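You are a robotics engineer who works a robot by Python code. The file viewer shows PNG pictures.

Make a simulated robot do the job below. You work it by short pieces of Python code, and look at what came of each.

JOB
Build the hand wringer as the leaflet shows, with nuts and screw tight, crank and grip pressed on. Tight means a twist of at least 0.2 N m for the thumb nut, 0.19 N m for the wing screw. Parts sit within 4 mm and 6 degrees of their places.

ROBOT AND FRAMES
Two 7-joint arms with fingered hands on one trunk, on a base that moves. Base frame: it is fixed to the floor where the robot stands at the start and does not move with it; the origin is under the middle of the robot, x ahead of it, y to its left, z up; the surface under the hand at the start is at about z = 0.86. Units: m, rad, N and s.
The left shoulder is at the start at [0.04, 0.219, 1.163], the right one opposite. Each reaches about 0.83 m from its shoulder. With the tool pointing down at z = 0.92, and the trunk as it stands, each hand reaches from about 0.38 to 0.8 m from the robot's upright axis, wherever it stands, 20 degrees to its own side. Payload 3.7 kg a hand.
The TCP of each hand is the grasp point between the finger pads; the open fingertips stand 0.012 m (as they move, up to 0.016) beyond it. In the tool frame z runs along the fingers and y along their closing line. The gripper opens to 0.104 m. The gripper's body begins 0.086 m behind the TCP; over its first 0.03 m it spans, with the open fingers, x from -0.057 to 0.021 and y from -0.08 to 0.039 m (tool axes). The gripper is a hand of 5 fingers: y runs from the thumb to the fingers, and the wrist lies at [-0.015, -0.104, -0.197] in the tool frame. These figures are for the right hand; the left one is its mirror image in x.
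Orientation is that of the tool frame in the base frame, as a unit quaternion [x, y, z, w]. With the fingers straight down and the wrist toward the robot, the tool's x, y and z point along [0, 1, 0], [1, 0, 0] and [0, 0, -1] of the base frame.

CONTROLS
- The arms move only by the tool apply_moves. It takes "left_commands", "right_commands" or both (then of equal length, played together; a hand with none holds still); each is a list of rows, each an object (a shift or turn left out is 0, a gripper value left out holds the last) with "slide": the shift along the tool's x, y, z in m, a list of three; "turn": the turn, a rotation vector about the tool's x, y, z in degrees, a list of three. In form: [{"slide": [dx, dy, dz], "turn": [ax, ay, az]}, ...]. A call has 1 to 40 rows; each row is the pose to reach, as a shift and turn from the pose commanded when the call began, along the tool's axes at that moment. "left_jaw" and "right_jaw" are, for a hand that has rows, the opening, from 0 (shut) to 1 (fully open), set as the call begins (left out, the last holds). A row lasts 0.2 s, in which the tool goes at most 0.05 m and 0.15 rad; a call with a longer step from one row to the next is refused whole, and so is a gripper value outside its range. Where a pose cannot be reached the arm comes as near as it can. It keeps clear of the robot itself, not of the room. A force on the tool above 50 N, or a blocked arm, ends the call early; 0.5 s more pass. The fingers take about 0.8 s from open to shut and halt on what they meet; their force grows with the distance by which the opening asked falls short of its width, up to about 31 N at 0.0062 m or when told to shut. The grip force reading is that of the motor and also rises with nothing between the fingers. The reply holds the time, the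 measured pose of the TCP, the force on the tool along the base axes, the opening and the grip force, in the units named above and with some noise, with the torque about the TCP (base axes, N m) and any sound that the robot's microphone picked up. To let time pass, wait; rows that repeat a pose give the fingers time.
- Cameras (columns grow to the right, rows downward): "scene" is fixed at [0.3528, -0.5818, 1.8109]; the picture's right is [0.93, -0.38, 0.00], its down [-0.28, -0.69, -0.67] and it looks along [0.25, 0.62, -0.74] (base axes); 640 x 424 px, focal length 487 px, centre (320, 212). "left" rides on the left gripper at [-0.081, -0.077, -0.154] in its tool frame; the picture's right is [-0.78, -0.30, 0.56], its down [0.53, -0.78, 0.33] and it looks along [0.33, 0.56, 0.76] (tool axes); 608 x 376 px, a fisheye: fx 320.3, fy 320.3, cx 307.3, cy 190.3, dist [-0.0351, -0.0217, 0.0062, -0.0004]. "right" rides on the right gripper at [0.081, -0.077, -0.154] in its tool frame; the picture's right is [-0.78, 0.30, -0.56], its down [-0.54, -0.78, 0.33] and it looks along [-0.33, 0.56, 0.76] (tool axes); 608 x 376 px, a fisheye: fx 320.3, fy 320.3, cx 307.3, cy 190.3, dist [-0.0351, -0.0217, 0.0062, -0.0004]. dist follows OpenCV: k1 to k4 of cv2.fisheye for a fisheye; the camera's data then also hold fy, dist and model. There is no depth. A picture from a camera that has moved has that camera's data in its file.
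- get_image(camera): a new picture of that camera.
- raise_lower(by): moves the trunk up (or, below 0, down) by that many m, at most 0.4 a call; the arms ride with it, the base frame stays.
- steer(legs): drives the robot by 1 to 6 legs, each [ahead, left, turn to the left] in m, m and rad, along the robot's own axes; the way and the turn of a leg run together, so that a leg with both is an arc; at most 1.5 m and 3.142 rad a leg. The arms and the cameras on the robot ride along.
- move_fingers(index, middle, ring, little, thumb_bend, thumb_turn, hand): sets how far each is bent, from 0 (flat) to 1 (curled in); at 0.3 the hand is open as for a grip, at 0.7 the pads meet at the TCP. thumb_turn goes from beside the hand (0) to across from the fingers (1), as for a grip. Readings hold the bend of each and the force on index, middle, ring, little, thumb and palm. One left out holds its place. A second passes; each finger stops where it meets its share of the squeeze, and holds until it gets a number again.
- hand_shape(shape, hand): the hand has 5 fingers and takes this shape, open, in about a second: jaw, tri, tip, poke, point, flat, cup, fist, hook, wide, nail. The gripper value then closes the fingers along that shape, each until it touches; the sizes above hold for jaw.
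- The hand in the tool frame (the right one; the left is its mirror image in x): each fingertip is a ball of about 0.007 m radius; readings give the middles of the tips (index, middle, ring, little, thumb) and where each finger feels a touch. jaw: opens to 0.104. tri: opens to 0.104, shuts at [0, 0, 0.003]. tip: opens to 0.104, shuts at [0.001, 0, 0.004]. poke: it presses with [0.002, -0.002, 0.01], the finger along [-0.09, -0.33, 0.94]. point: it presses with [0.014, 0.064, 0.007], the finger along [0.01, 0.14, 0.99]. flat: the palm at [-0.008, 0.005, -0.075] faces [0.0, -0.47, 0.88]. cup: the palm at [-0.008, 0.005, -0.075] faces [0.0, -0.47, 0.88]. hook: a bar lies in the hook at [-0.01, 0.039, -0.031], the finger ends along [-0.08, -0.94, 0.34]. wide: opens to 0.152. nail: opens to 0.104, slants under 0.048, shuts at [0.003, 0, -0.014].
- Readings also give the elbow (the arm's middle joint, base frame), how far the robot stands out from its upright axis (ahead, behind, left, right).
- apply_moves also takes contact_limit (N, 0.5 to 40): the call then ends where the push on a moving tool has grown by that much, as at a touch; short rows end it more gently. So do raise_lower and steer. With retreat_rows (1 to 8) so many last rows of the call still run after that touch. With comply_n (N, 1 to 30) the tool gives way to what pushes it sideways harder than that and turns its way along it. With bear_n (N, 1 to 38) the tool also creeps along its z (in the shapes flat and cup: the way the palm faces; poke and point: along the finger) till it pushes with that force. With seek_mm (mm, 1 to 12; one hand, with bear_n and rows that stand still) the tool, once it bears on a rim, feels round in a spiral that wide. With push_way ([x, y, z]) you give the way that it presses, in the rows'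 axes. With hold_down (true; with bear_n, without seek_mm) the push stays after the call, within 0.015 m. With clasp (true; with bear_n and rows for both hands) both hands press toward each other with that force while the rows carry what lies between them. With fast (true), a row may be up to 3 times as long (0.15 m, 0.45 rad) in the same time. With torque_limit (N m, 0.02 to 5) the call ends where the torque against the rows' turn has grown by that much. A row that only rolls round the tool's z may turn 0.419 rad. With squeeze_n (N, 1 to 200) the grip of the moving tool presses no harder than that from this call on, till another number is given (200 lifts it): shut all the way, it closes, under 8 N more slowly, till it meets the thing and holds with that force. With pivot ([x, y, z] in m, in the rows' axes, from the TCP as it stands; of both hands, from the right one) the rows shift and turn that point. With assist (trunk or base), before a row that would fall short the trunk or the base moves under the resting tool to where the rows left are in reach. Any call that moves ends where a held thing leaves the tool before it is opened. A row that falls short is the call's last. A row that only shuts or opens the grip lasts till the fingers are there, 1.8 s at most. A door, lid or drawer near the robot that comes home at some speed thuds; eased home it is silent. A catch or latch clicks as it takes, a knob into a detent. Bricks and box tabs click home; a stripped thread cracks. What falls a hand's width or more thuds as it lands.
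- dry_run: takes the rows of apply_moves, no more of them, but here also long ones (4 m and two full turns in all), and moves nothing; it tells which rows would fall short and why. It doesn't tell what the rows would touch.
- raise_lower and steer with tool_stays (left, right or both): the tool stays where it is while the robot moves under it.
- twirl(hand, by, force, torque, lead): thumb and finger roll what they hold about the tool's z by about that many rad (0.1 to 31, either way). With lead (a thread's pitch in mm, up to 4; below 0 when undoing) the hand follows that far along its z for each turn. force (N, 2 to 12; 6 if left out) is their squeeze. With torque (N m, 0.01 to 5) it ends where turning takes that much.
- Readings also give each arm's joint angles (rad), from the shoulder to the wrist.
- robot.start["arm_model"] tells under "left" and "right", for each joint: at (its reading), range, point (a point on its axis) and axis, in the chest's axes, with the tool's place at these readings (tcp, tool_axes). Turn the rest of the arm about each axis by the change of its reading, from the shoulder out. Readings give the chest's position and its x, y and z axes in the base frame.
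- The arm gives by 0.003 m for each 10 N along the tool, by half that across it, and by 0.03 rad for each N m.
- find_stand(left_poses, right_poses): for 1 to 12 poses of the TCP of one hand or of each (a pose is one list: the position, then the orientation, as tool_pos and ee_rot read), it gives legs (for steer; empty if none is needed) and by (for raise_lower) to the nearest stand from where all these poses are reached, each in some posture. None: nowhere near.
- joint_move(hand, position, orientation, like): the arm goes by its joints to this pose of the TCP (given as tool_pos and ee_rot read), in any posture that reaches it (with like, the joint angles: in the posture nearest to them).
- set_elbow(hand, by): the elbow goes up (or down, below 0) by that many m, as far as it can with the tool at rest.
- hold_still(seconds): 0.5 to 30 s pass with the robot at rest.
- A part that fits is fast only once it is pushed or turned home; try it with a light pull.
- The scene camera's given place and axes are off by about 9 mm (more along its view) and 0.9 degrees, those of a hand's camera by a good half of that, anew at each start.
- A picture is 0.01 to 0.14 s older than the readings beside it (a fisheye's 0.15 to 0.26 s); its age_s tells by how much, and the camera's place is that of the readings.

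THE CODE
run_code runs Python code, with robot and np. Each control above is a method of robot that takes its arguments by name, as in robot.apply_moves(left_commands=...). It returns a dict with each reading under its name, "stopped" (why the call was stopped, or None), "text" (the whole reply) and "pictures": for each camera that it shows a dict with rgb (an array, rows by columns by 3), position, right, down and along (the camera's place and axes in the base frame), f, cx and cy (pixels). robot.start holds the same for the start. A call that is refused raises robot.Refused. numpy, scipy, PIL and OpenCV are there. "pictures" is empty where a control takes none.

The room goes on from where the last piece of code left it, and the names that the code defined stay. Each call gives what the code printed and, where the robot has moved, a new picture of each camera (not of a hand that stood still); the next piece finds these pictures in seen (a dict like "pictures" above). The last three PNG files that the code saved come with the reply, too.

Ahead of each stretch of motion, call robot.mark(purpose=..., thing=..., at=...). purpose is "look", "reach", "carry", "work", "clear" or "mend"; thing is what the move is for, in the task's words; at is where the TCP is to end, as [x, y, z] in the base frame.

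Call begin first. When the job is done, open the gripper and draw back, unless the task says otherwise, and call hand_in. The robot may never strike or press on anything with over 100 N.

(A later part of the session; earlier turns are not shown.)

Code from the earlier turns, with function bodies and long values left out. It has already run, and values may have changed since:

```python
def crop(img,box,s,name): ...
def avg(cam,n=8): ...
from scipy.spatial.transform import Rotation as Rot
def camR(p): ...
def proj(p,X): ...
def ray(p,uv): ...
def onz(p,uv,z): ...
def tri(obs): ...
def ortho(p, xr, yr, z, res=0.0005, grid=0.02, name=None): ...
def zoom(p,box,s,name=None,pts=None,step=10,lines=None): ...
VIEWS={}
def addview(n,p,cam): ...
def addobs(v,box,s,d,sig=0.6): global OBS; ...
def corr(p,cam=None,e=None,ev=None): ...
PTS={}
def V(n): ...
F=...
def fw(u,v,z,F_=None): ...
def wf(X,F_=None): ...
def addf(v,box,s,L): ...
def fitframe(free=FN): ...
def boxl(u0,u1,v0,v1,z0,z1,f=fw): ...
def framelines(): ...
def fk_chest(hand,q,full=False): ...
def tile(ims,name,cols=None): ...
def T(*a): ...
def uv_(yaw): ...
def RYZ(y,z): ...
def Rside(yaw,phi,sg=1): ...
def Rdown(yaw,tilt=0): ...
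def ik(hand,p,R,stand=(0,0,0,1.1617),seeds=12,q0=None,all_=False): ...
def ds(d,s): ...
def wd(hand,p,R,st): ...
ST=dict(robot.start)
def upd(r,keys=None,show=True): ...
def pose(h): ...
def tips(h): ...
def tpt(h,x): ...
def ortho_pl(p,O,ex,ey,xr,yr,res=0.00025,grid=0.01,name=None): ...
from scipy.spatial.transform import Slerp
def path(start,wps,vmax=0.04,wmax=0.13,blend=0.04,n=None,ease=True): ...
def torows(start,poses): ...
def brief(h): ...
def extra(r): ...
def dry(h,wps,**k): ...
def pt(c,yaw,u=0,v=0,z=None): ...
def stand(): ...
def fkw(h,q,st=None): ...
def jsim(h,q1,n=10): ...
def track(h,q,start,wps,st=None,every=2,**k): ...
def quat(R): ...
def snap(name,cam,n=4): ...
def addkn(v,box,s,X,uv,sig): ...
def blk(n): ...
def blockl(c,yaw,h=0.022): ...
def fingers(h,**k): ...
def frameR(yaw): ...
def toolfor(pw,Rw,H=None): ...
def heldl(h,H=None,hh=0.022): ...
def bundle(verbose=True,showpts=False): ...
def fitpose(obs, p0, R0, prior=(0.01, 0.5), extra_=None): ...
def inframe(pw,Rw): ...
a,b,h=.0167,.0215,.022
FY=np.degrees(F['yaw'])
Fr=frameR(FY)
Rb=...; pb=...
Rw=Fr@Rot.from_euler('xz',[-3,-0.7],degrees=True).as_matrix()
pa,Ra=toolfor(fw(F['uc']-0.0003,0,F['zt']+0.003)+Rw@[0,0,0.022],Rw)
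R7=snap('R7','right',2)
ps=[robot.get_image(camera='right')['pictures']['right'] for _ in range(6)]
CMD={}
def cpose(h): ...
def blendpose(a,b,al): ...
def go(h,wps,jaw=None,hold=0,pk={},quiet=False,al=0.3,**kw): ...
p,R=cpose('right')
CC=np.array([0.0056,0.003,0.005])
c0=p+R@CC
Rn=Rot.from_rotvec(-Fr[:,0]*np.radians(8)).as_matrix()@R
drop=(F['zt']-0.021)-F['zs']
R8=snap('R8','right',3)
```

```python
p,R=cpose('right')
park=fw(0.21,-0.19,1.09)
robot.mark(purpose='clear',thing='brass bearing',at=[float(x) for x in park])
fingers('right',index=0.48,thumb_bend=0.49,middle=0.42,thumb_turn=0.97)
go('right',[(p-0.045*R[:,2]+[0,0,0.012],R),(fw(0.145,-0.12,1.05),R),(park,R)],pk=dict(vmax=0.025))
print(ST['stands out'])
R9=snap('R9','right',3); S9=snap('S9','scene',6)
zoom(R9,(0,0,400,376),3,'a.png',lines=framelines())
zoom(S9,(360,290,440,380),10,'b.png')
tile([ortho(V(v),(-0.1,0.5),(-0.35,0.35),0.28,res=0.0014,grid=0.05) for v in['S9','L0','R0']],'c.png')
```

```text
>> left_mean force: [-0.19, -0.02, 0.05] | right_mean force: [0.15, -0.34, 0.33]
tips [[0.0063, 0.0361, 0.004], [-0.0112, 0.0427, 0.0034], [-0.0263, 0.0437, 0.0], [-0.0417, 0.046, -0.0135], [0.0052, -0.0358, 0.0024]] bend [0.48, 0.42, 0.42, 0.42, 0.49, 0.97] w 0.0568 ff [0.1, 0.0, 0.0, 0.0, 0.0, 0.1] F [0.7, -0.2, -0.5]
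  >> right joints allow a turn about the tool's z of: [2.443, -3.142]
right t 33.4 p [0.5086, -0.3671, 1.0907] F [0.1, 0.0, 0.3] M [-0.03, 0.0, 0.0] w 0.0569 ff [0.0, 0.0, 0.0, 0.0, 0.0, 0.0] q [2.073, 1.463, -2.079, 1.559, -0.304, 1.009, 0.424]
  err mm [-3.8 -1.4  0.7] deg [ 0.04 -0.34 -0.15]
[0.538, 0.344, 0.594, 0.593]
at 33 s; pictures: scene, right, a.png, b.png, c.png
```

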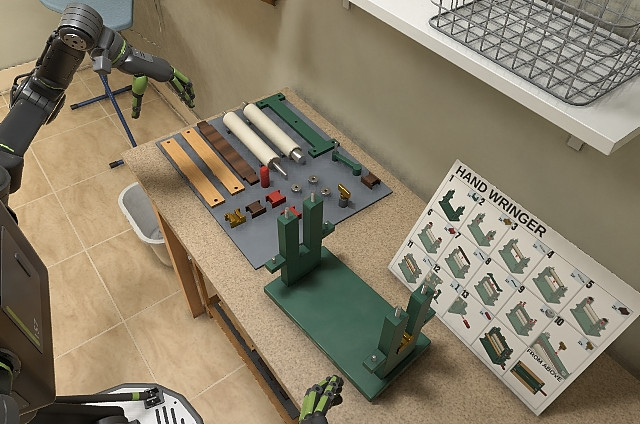

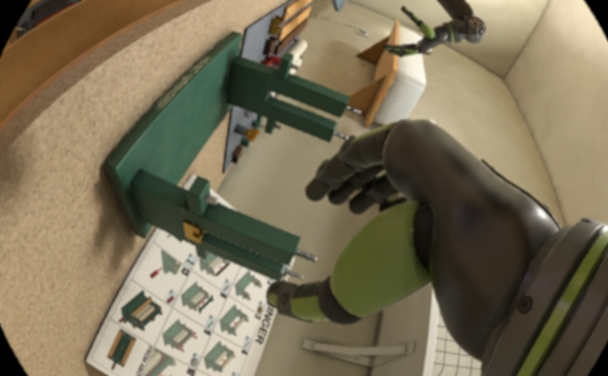

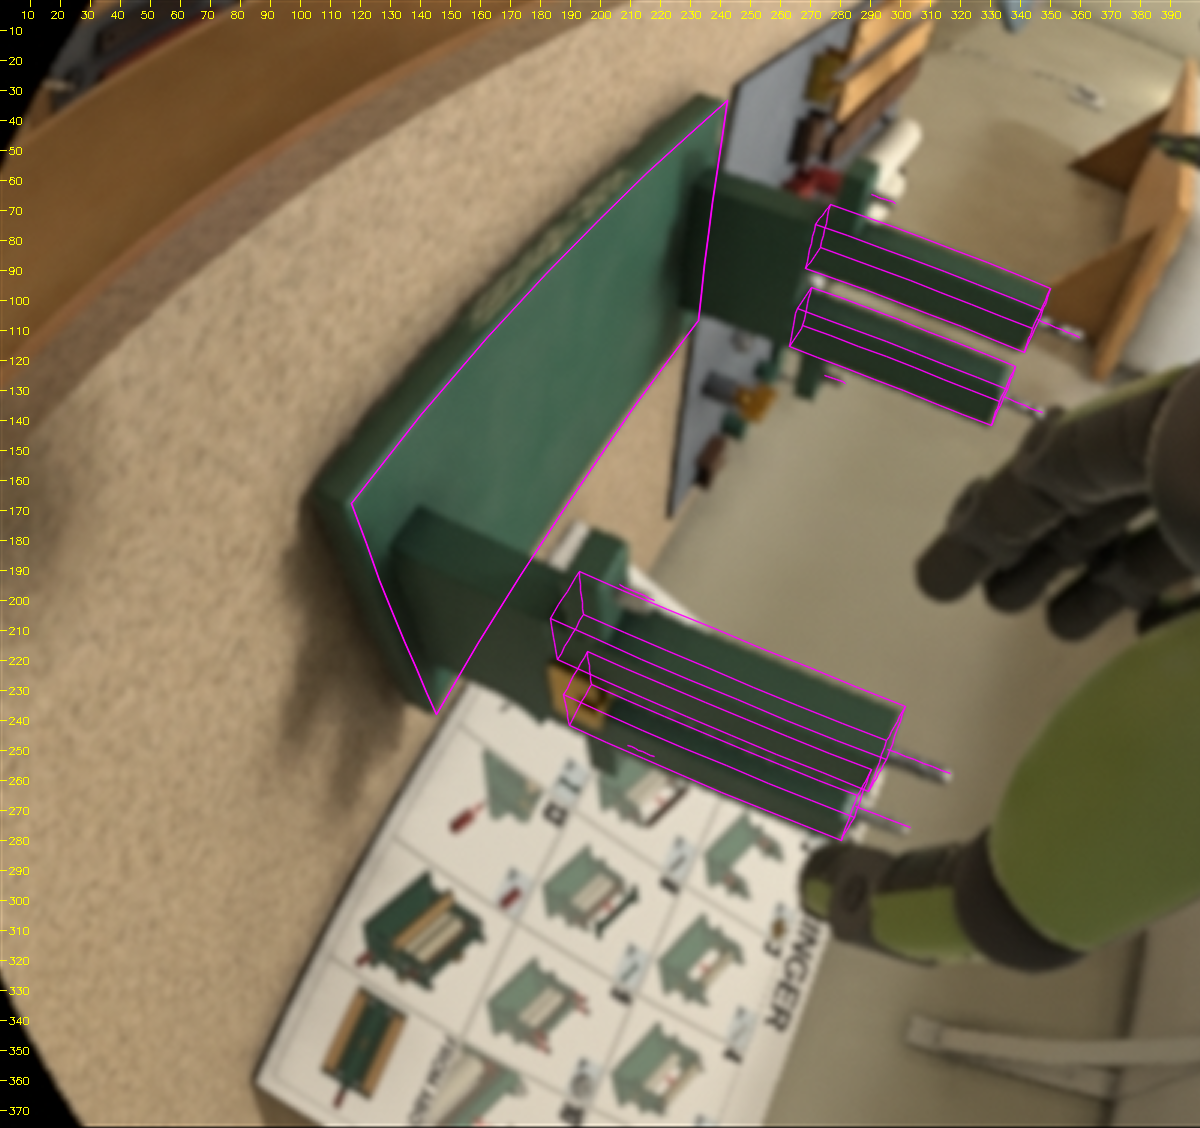

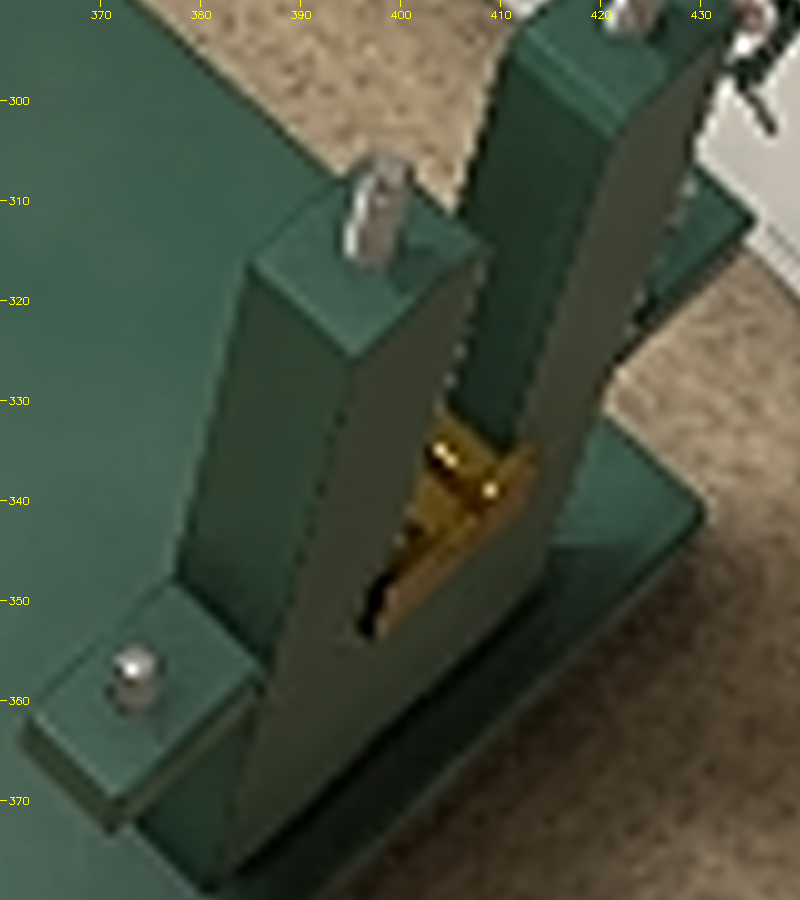

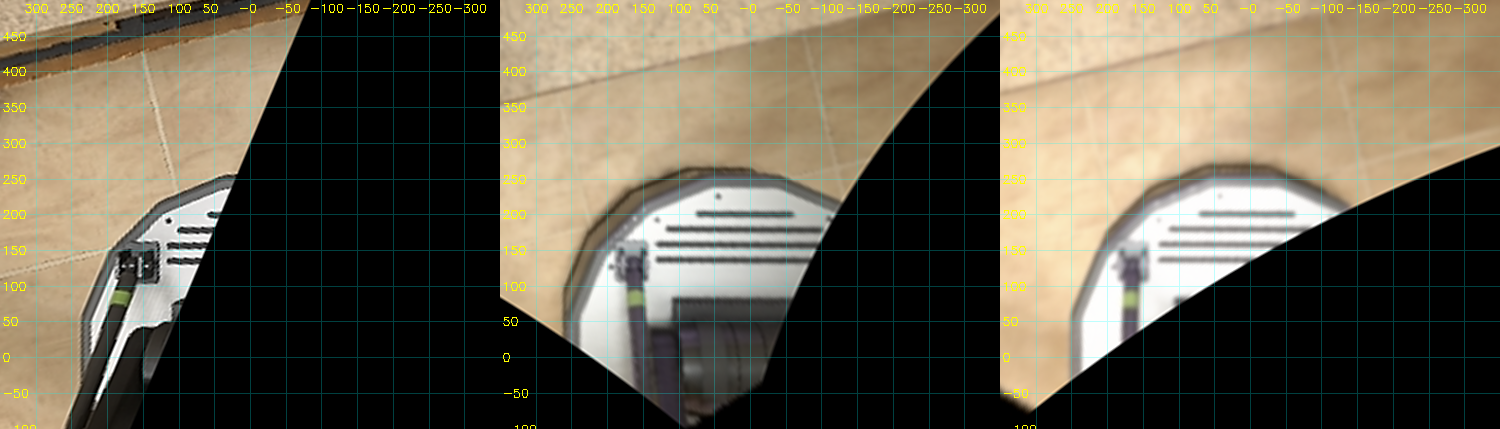

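```python
B1=blk('B1')
RgL=Rside(13.7,24,1); COL=np.array([-0.0055,0,0.0045])
gL=pt(B1,13.7,0,-0.0105,B1[2]-0.0115)-RgL@COL
preL=pt(gL,13.7,0,-0.03,gL[2]+0.035)
wps=[(preL+[-0.03,0.02,0.08],RgL),(preL,RgL)]
r=dry('left',wps)
if 'every row' in r['text']:
    robot.mark(purpose='reach',thing='brass bearing',at=[float(x) for x in gL])
    fingers('left',index=0.5,middle=0.42,ring=0.42,little=0.42,thumb_bend=0.51,thumb_turn=0.94)
    go('left',wps)
    L4=snap('L4','left')
    zoom(L4,(240,150,440,350),6,'a.png',pts=tips('left'),lines=blockl(B1,13.7))
```

```text
B1 c [0.4869 0.238  0.8907] Lv 0.0427942111372824 13.48328674090236 Lu 0.03329259805466741 13.606407314266393
17 rows
left hand would fall short: row 8, 9, 10, 11, 12, 13, 14, 15, 16, 17 (row 8: joint 4 at its end (1 is at the shoulder); short by 0.011 m and 0.087 rad; another posture of the arm reaches the last pose; with assist the robot looks for a place from which the rows are in reach)
left fingertips at the last pose, as now bent (base frame): [[0.46, 0.173, 0.915], [0.468, 0.174, 0.93], [0.471, 0.174, 0.947], [0.459, 0.174, 0.968], [0.434, 0.287, 0.921]]
at 33 s; pictures: scene
```

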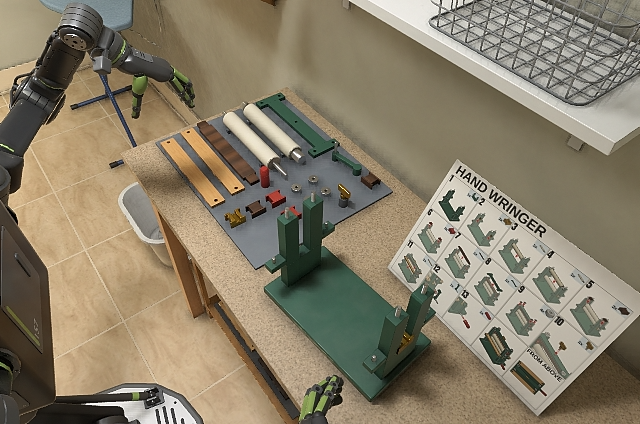

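```python
preL=pt(gL,13.7,0,-0.012,gL[2]+0.035)
Rm=Slerp([0,1],Rot.from_matrix([pose('left')[1],RgL]))(0.7).as_matrix()
wps=[(preL+[0.02,0.04,0.06],Rm),(preL,RgL)]
r=dry('left',wps)
q=track('left',np.array(ST['left_joint angles']),pose('left'),wps+[(gL,RgL)])
RpL=Rside(FY,24,1)
q=track('left',q,(gL,RgL),[(gL+[0.01,-0.005,0.06],RgL),(fw(-.22,0.0,1.13),RpL),(fw(-.14,-.012,1.16),RpL),(fw(-.14,-.012,.975),RpL)])
```

```text
15 rows
every row is in reach
left fingertips at the last pose, as now bent (base frame): [[0.477, 0.178, 0.915], [0.485, 0.178, 0.93], [0.488, 0.178, 0.947], [0.477, 0.178, 0.969], [0.451, 0.292, 0.921]]
0 0.0 0.21 [ 1.05  1.27 -0.29  2.1   1.37 -1.8   0.54] el [0.14 0.52 1.13] p [0.399 0.358 1.139]
2 0.0 0.29 [ 0.88  1.3  -0.3   2.23  1.25 -1.58  0.42] el [0.12 0.52 1.12] p [0.417 0.339 1.104]
4 0.0 0.19 [ 0.73  1.32 -0.34  2.32  1.07 -1.36  0.31] el [0.11 0.52 1.11] p [0.436 0.32  1.069]
6 0.0 0.15 [ 0.6   1.31 -0.41  2.36  0.85 -1.16  0.19] el [0.1  0.52 1.1 ] p [0.455 0.301 1.034]
8 0.0 0.15 [ 0.49  1.27 -0.5   2.36  0.61 -0.97  0.06] el [0.1  0.52 1.08] p [0.472 0.282 0.999]
10 0.0 0.16 [ 0.37  1.25 -0.57  2.35  0.37 -0.79 -0.05] el [0.09 0.51 1.07] p [0.477 0.262 0.967]
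12 0.0 0.18 [ 0.24  1.24 -0.62  2.33  0.13 -0.6  -0.14] el [0.08 0.51 1.06] p [0.469 0.244 0.938]
14 0.0 0.27 [ 0.15  1.17 -0.65  2.24 -0.05 -0.46 -0.21] el [0.08 0.5  1.03] p [0.471 0.234 0.899]
15 0.0 0.31 [ 0.14  1.14 -0.66  2.2  -0.07 -0.44 -0.21] el [0.08 0.5  1.02] p [0.475 0.235 0.886]
0 0.0 0.28 [ 0.22  1.17 -0.68  2.24  0.02 -0.48 -0.24] el [0.08 0.5  1.04] p [0.479 0.233 0.909]
2 0.0 0.2 [ 0.52  1.13 -0.75  2.31  0.3  -0.7  -0.38] el [0.12 0.5  1.04] p [0.496 0.209 0.977]
4 0.0 0.21 [ 0.79  0.93 -0.8   2.31  0.44 -1.01 -0.46] el [0.19 0.46 1.03] p [0.519 0.167 1.037]
6 0.0 0.3 [ 1.03  0.71 -0.83  2.22  0.51 -1.25 -0.48] el [0.26 0.41 1.05] p [0.541 0.125 1.098]
8 0.0 0.44 [ 1.21  0.48 -0.88  2.07  0.49 -1.39 -0.46] el [0.31 0.35 1.07] p [0.559 0.069 1.143]
10 0.0 0.53 [ 1.23  0.36 -0.96  1.98  0.39 -1.39 -0.42] el [0.33 0.31 1.07] p [0.568 0.024 1.132]
12 0.0 0.51 [ 1.07  0.4  -1.05  2.    0.22 -1.28 -0.36] el [0.31 0.33 1.03] p [0.568 0.023 1.056]
14 0.0 0.55 [ 0.93  0.43 -1.11  1.97  0.07 -1.15 -0.3 ] el [0.28 0.33 0.99] p [0.568 0.023 0.988]
15 0.0 0.56 [ 0.9   0.43 -1.12  1.95  0.03 -1.13 -0.29] el [0.28 0.33 0.99] p [0.568 0.023 0.975]
at 33 s; pictures: scene
```

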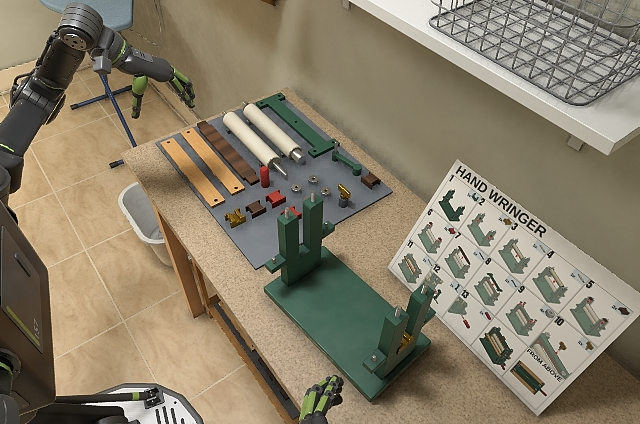

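```python
robot.mark(purpose='reach',thing='brass bearing',at=[float(x) for x in gL])
fingers('left',index=0.52,middle=0.42,ring=0.42,little=0.42,thumb_bend=0.52,thumb_turn=0.94)
go('left',wps)
L4=snap('L4','left')
zoom(L4,(240,150,440,350),6,'a.png',pts=tips('left'),lines=blockl(B1,13.7))
zoom(L4,(250,0,608,376),3.5,'b.png',lines=framelines(),pts=[PTS[k] for k in PTS])
print(ST['left_fingertips'])
```

```text
>> left_mean force: [-0.03, -0.2, 0.17] | right_mean force: [-0.1, -0.08, 0.08]
tips [[-0.0065, 0.0303, 0.0043], [0.0113, 0.0436, 0.0035], [0.0266, 0.0439, -0.0008], [0.0415, 0.0449, -0.0127], [-0.0091, -0.0317, 0.0031]] bend [0.52, 0.42, 0.42, 0.43, 0.51, 0.95] w 0.0477 ff [0.0, 0.1, 0.1, 0.0, 0.1, 0.0] F [-0.6, 1.1, 0.0]
  >> left joints allow a turn about the tool's z of: [3.316, -1.396]
left t 39.3 p [0.4632, 0.2313, 0.9211] F [-0.5, -0.1, -0.1] M [-0.01, 0.0, -0.02] w 0.0477 ff [0.0, 0.1, 0.0, 0.0, 0.0, 0.1] q [0.222, 1.237, -0.695, 2.318, -0.026, -0.524, -0.159]
  err mm [ 0.  -0.9  0.1] deg [0.17 0.27 0.12]
[[-0.0065, 0.0303, 0.0043], [0.0113, 0.0436, 0.0035], [0.0266, 0.0439, -0.0008], [0.0415, 0.0449, -0.0127], [-0.0091, -0.0317, 0.0031]]
at 39 s; pictures: scene, left, a.png, b.png
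```

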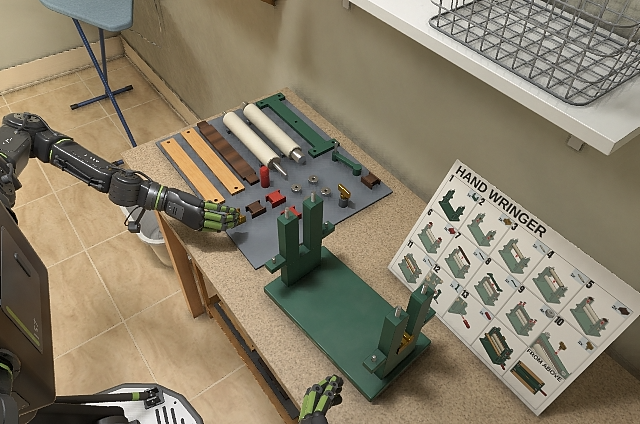

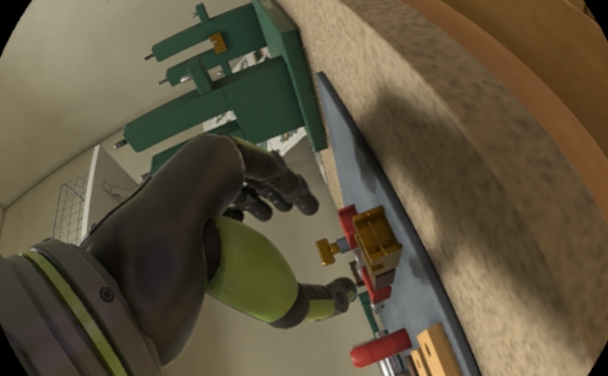

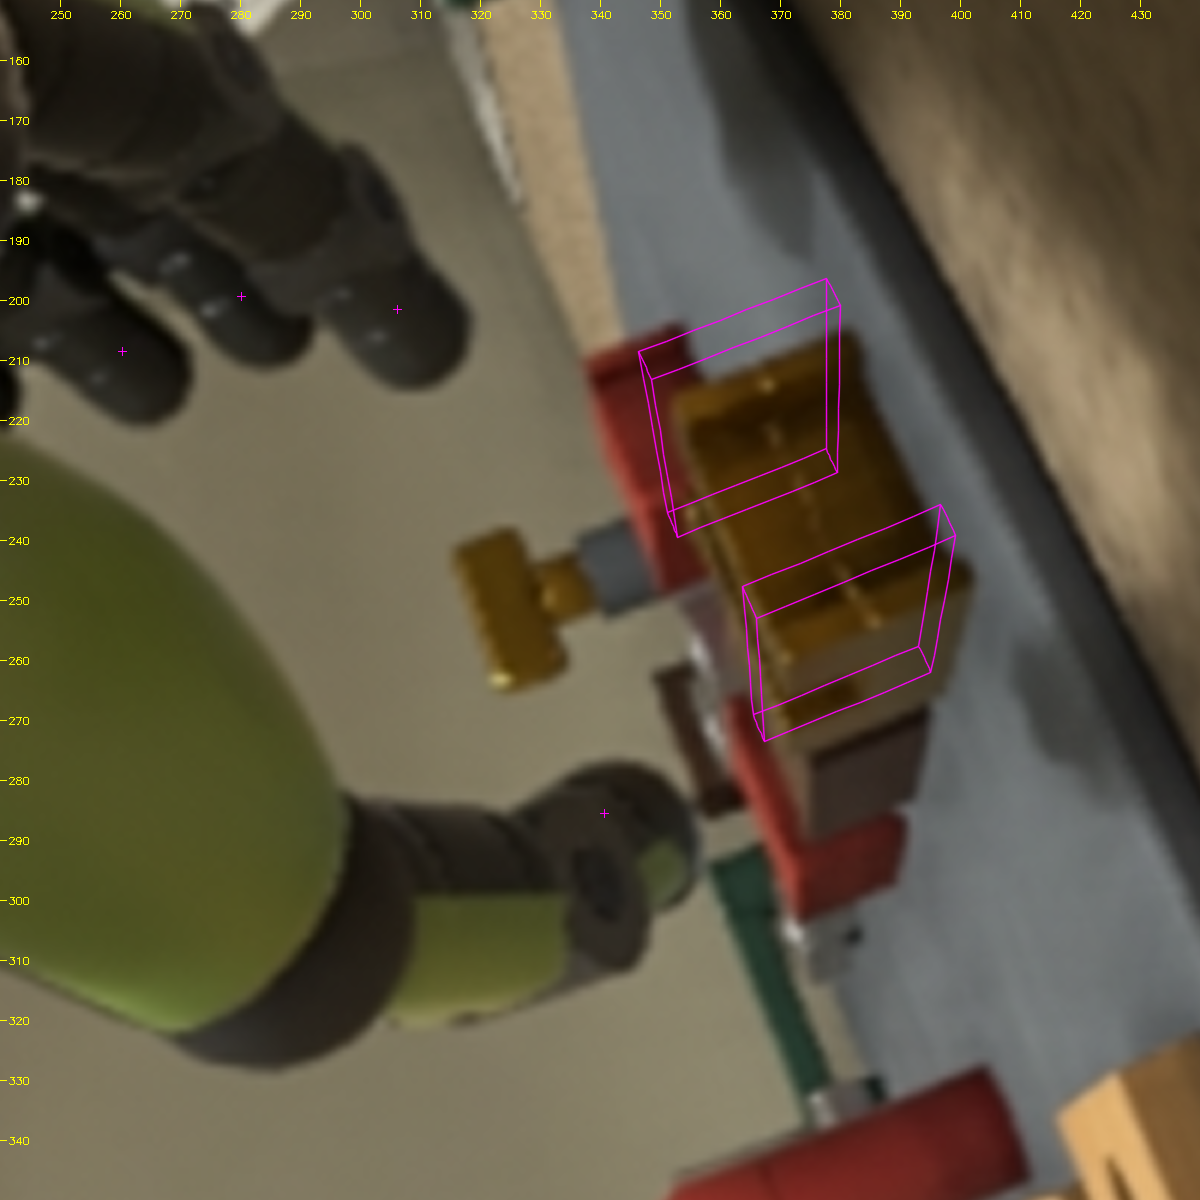

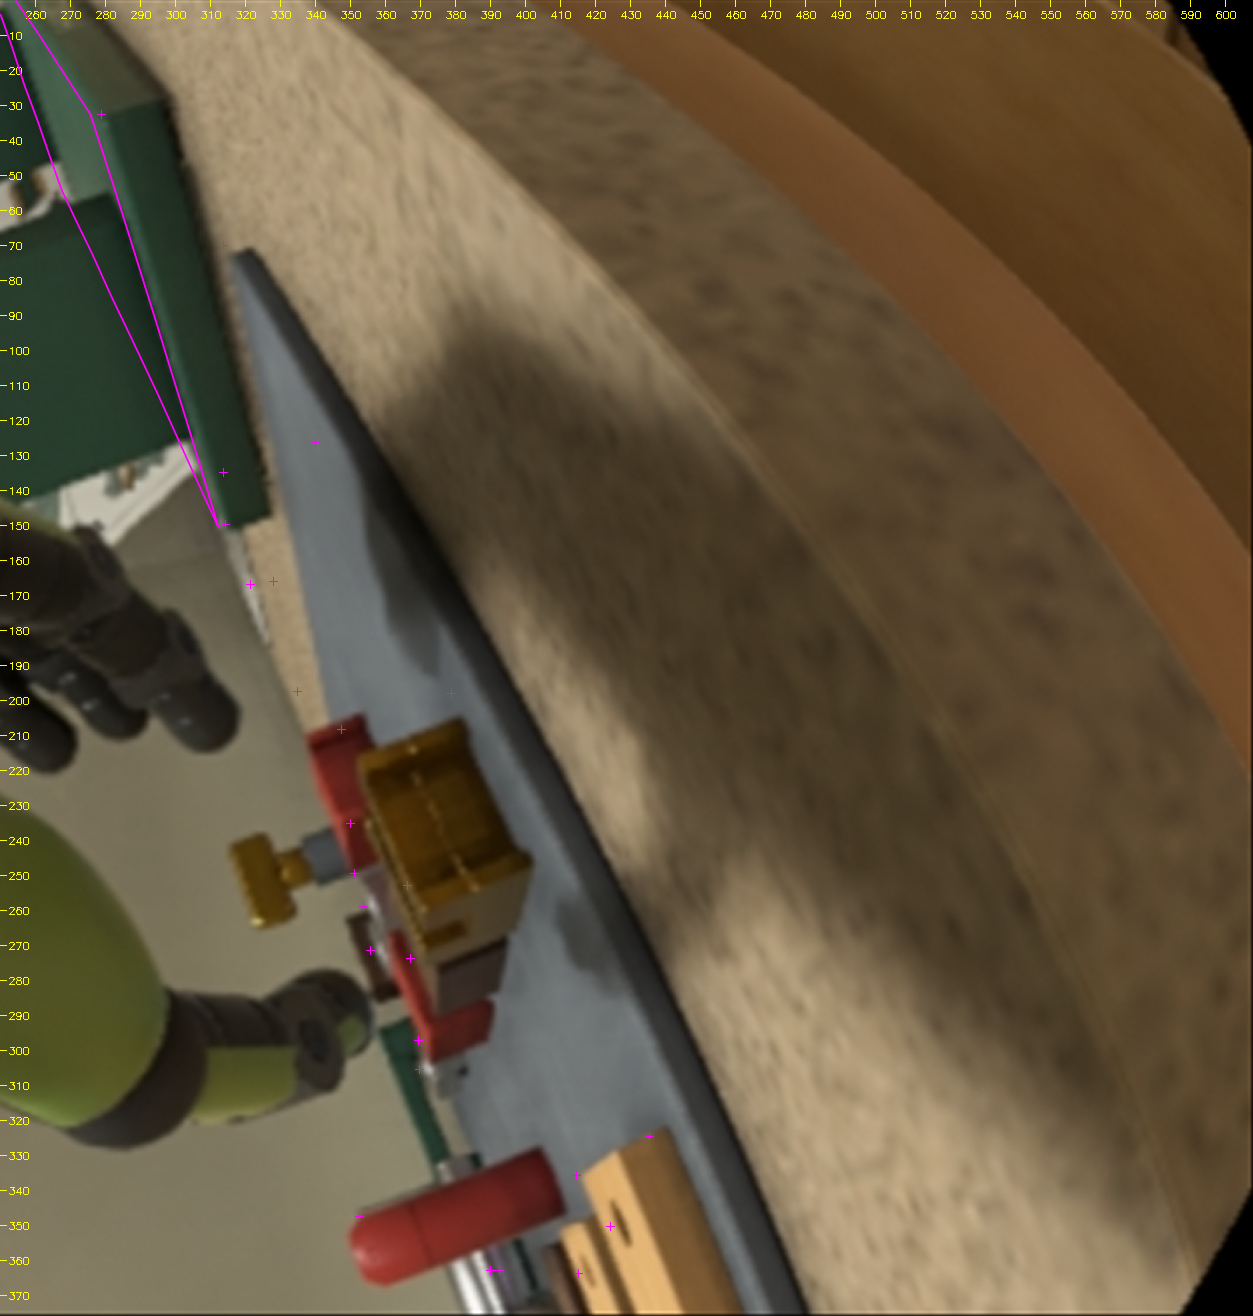

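```python
zoom(L4,(100,0,340,190),6,'a.png',lines=framelines())
zoom(L4,(100,0,340,190),6,'b.png')
```

```text
at 39 s; pictures: a.png, b.png
```

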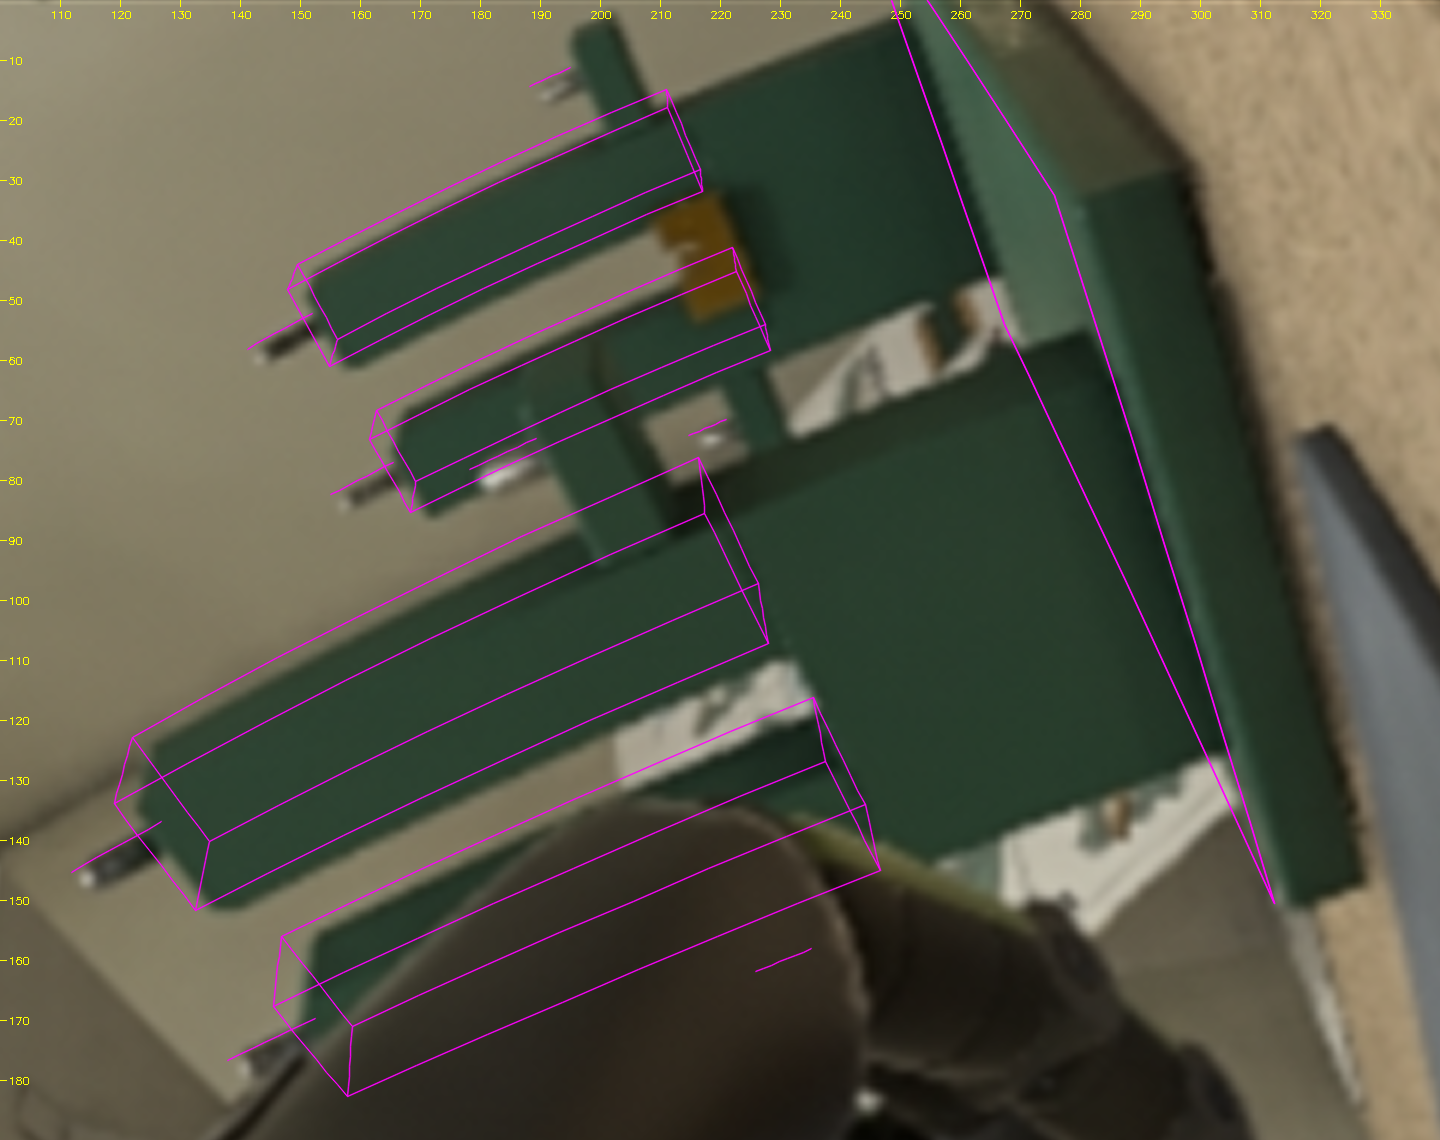

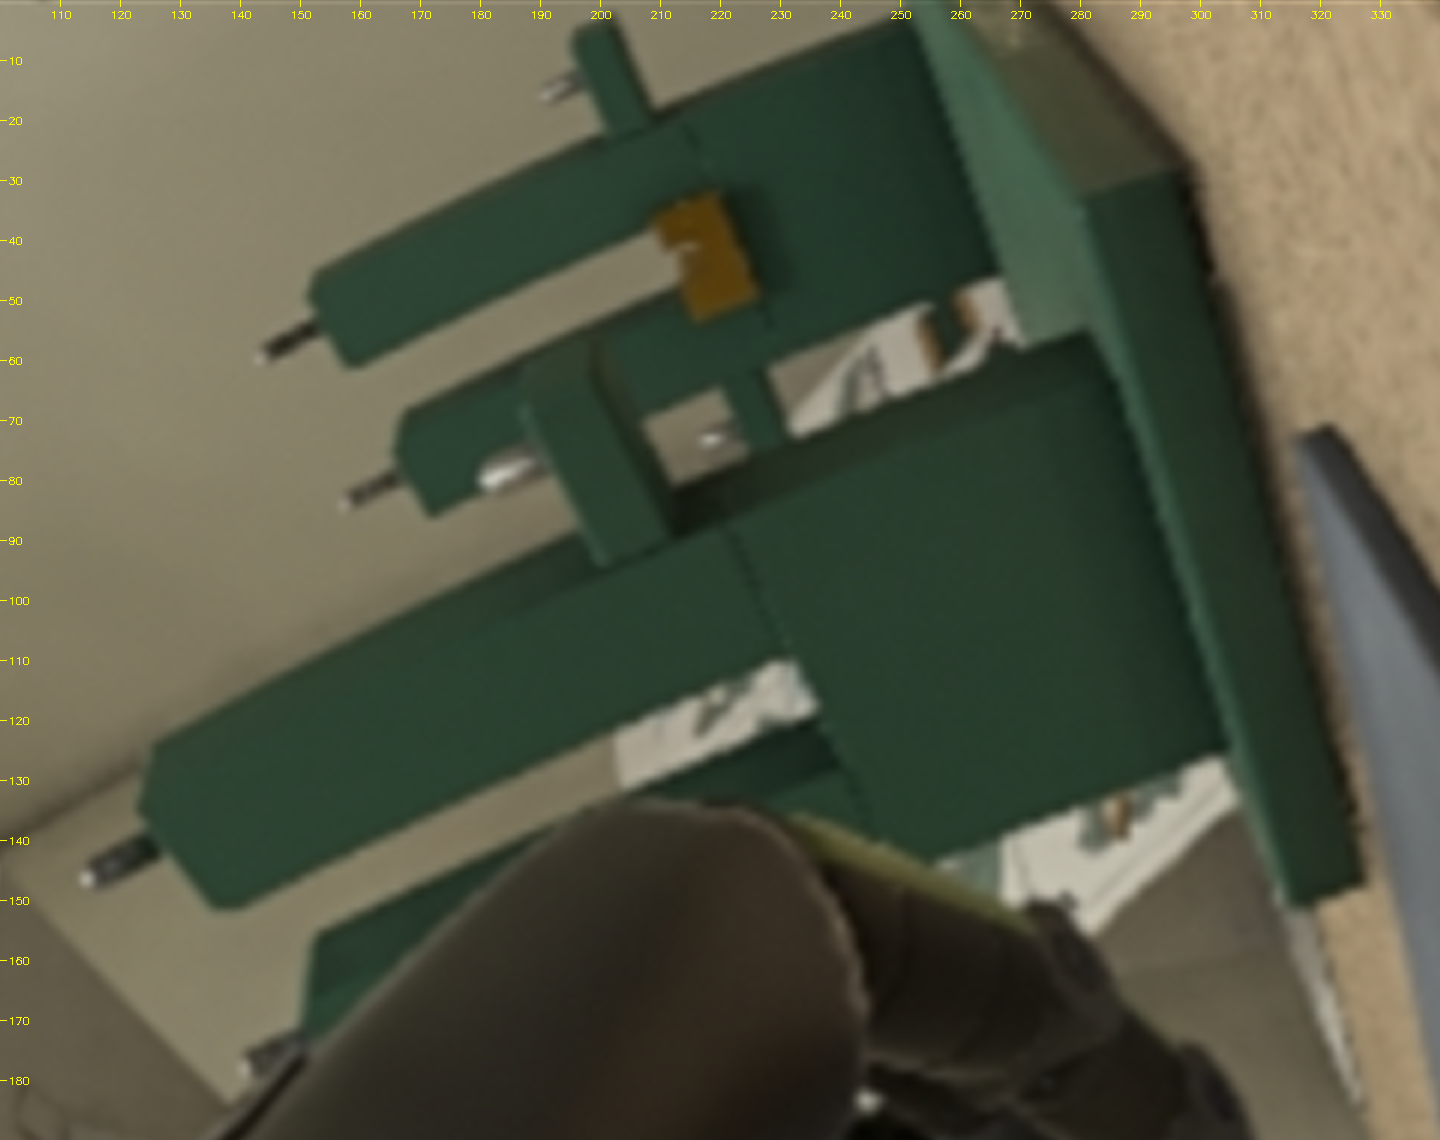

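```python
addf('L4',(100,0),6,[('uc,-vst,zst',(258,358)),('uc,vst,zst',(342,503)),('-uc,-vst,zst',(82,880)),('-uc,vst,zst',(238,1070)),('-uc,-vp,zp',(480,482)),('uc,-vp,zp',(541,97)),('-uc+t,-vo,zt',(155,745)),('-uc-t,-vo,zt',(136,808)),('-uc-t,-vs,zt',(215,912)),('-uc+t,vs,zt',(318,935)),('-Lb,-Wb,zb',(1080,198)),('-Lb,Wb,zb',(1283,912)),('uc-t,-vs,zt',(348,370)),('uc-t,vo,zt',(428,520)),('-uc-t,vo,zb',(1228,752))])
addobs('L4',(250,0),3.5,dict(matNR=(232,258),b1hR=(620,1222),b1FR=(583,1175)),sig=0.8)
tl=VIEWS['L4']['tips']['left']
for i,uv in[(0,(412,330)),(1,(263,315)),(2,(140,370)),(4,(635,835))]: addkn('L4',(240,150),6,tl[i],uv,2.5)
bundle()
FY=np.degrees(F['yaw']); Fr=frameR(FY)
l4=('L4',(240,150),6); B1=blk('B1')
pb,Rb=fitpose([(*l4,(a,-b,-h),(853,328)),(*l4,(a,-b,0),(665,400)),(*l4,(-a,-b,-h),(978,572)),(*l4,(-a,-b,0),(778,662)),(*l4,(-a,b,-h),(942,697)),(*l4,(-a,b,0),(790,760))],B1,frameR(13.7),prior=(0.002,0.03),extra_=lambda p,R:np.array([(p[2]-B1[2])/0.0007,R[2,0]/0.003,R[2,1]/0.003]))
print(pb,(pb-B1)@frameR(13.7),np.degrees(np.arctan2(Rb[1,1],Rb[0,1])))
S10=snap('S10','scene',4)
tile([zoom(V('L4'),(290,170,420,310),6,pts=tips('left'),lines=blockl(pb,np.degrees(np.arctan2(Rb[1,1],Rb[0,1])))),zoom(V('S9'),(215,198,265,248),14,lines=blockl(pb,np.degrees(np.arctan2(Rb[1,1],Rb[0,1]))))],'a.png')
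```

```text
scene [-6.4396 -2.4064 26.1027] [-0.4363  1.4793 -0.1245]
left [-2.1149 -1.2686 -7.5491] [-0.0108 -0.1906  0.0315]
right [-1.0972  4.5179 -1.3963] [-0.0995  0.1958  0.1884]
rms 0.5415521106270292 [('L4', '-uc+t,vs,zt', array([-3.1,  1.2])), ('L4', '-Lb,-Wb,zb', array([-1.7,  1.5])), ('R5', 'uc,-vst,zt', array([-1.2, -1.6])), ('R5', 'uc+t,-vk,zk', array([-1.7,  0.2])), ('R5', 'uc-t,-vk,zk', array([ 0.8, -2. ])), ('R5', 'Lb,Wb,zb', array([1.9, 0.1])), ('R5', 'uc+t,vs,zs', array([2.5, 0.9])), ('R0', '-uc,-vst,zst', array([-0.3, -2.1])), ('R0', '-uc,vp,zp', array([1.6, 0. ])), ('R0', '-Lb,-Wb,zb', array([ 1.7, -0.5]))]
{'cx': 624.8, 'cy': -105.5, 'yaw': 18.9, 'zb': 882.9, 'Lb': 163.4, 'Wb': 88.5, 'uc': 139.8, 't': 11.7, 'vs': 15.9, 'vo': 48.2, 'zt': 1094.8, 'zs': 960.5, 'zk': 984.5, 'vk': 87.1, 'zst': 1121.0, 'vst': 32.6, 'zp': 999.1, 'vp': 72.0}
EV {'R3': ([0.1, -0.0, 0.2], [0.01, -0.02, -0.0]), 'R5': ([0.1, -0.1, -0.6], [-0.01, 0.06, 0.03]), 'R6': ([0.2, -0.1, -0.1], [-0.01, 0.01, -0.03]), 'L4': ([-0.4, 0.2, 0.3], [-0.08, -0.03, -0.07])}
B1 c [0.4872 0.2381 0.8906] Lv 0.042920024702144344 13.564749538996931 Lu 0.0333643139751098 13.583929495540877
res [-0.8 -1.5  0.3 -1.4 -0.4  1.6  1.  -0.3  0.8  0.2 -1.3  1.2]
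[0.4906 0.2408 0.8905] [-0.0018  0.0039 -0.0001] 12.304771240535185
at 39 s; pictures: a.png
```

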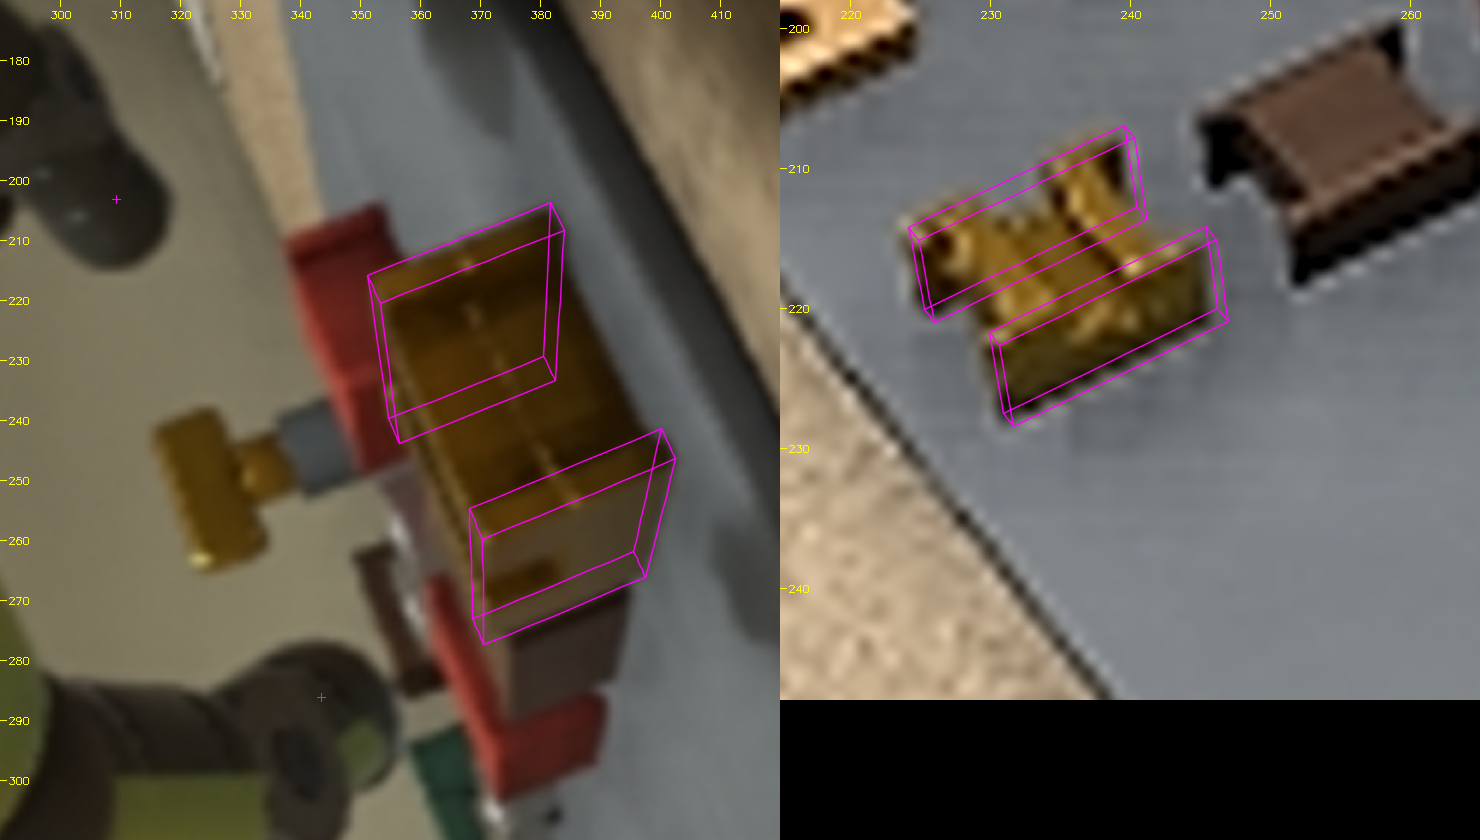

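```python
B1n=pt(B1,13.7,-0.003,0.001); y1=12.9
RgL=Rside(y1,24,1); COL=np.array([-0.0062,0.0,0.0048])
gL=pt(B1n,y1,0,-0.0105,B1[2]-0.011)-RgL@COL
go('left',[(gL+[0,0,0.014],RgL),(gL,RgL)],pk=dict(vmax=0.012))
fingers('left',index=0.56,thumb_bend=0.575,thumb_turn=0.955)
L5=snap('L5','left')
zoom(L5,(250,170,380,310),6,'a.png',pts=tips('left'),lines=blockl(B1n,y1))
```

```text
>> left joints allow a turn about the tool's z of: [3.316, -1.396]
left t 40.6 p [0.4754, 0.2396, 0.888] F [0.3, 0.6, 0.3] M [0.02, 0.0, -0.02] w 0.0477 ff [0.0, 0.0, 0.1, 0.0, 0.1, 0.1] q [0.168, 1.176, -0.689, 2.199, -0.11, -0.412, -0.155]
  err mm [-0.1  1.1  0.8] deg [ 0.01 -0.1  -0.03]
  >> left_mean force: [0.09, 0.21, 0.22] | right_mean force: [0.09, 0.15, 0.13]
tips [[-0.006, 0.025, 0.0037], [0.0113, 0.0436, 0.0035], [0.0266, 0.0439, -0.0008], [0.0415, 0.0449, -0.0127], [-0.006, -0.0256, 0.0026]] bend [0.56, 0.42, 0.42, 0.43, 0.52, 0.97] w 0.0355 ff [0.1, 0.0, 0.0, 0.1, 0.0, 0.0] F [0.0, 0.3, -0.4]
at 42 s; pictures: scene, left, a.png
```

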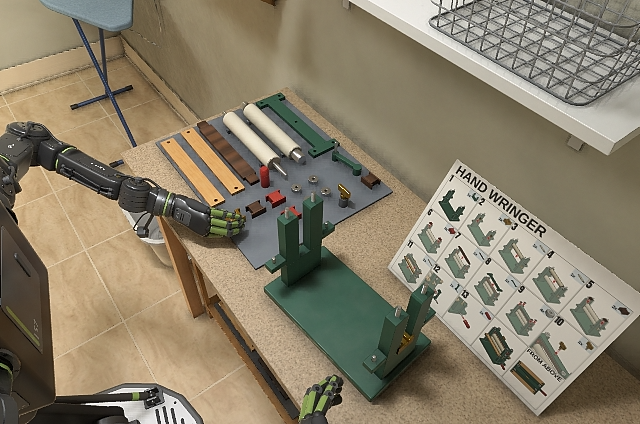

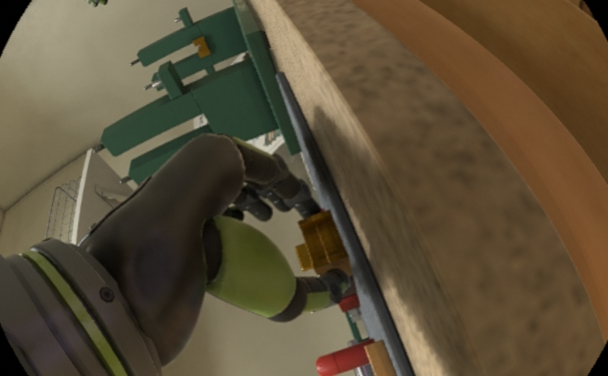

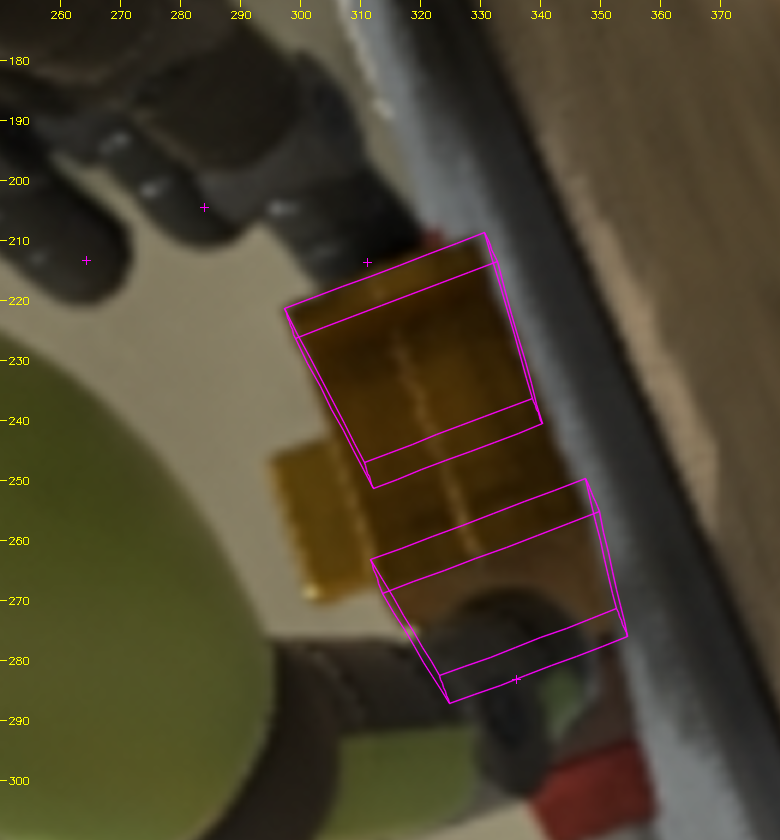

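```python
fingers('left',index=0.62,thumb_bend=0.645,thumb_turn=0.955)
p,R=cpose('left')
HELD=dict(p=R.T@(B1n-p),R=R.T@frameR(y1))
pa,Ra=toolfor(fw(-F['uc'],0,F['zt']+0.022+0.012),Fr)
robot.mark(purpose='carry',thing='brass bearing',at=[float(x) for x in toolfor(fw(-F['uc'],0,F['zs']+0.021),Fr)[0]])
if min(ST['left_finger forces'][0],ST['left_finger forces'][4])>6:
    go('left',[(p+[0.005,0,0.06],R),(fw(-.25,-.012,1.15),Ra),(pa+[0,0,0.035],Ra),(pa+[0,0,0.008],Ra)],pk=dict(vmax=0.028,blend=0.03))
    L6=snap('L6','left'); S11=snap('S11','scene',6); R10=snap('R10','right')
    zoom(L6,(280,150,430,300),7,'a.png',lines=framelines()+heldl('left'))
    tile([zoom(S11,(270,175,330,235),12),zoom(S11,(270,175,330,235),12,lines=framelines()+heldl('left'))],'b.png')
    zoom(R10,(310,70,390,150),10,'c.png',lines=framelines()+heldl('left'))
```

```text
>> left_mean force: [-0.3, 0.12, 0.74] | left_touch: [[-0.0063, 0.0187, 0.0053], -, -, -, [-0.0058, -0.0153, 0.0039]] | right_mean force: [-0.1, -0.04, 0.1]
tips [[-0.0058, 0.0223, 0.0057], [0.0113, 0.0436, 0.0035], [0.0266, 0.0439, -0.0008], [0.0415, 0.0449, -0.0127], [-0.0052, -0.0197, 0.0044]] bend [0.57, 0.42, 0.42, 0.43, 0.64, 0.97] w 0.0282 ff [7.6, 0.1, 0.0, 0.0, 7.8, 0.0] F [-0.1, 0.1, 3.9]
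  >> left_touch: [[-0.0072, 0.0182, 0.0059], -, -, -, [-0.0087, -0.0155, 0.0035]] | left joints allow a turn about the tool's z of: [3.491, -2.094]
left t 47.6 p [0.5672, 0.023, 1.1326] F [0.1, -0.2, -1.5] M [0.04, 0.02, -0.03] w 0.0282 ff [7.3, 0.0, 0.0, 0.0, 7.5, 0.0] q [1.267, 0.377, -1.005, 1.993, 0.401, -1.391, -0.374]
  err mm [-0.5 -0.1 -1. ] deg [ 0.05 -0.31 -0.11]
at 48 s; pictures: scene, left, a.png, b.png, c.png
```

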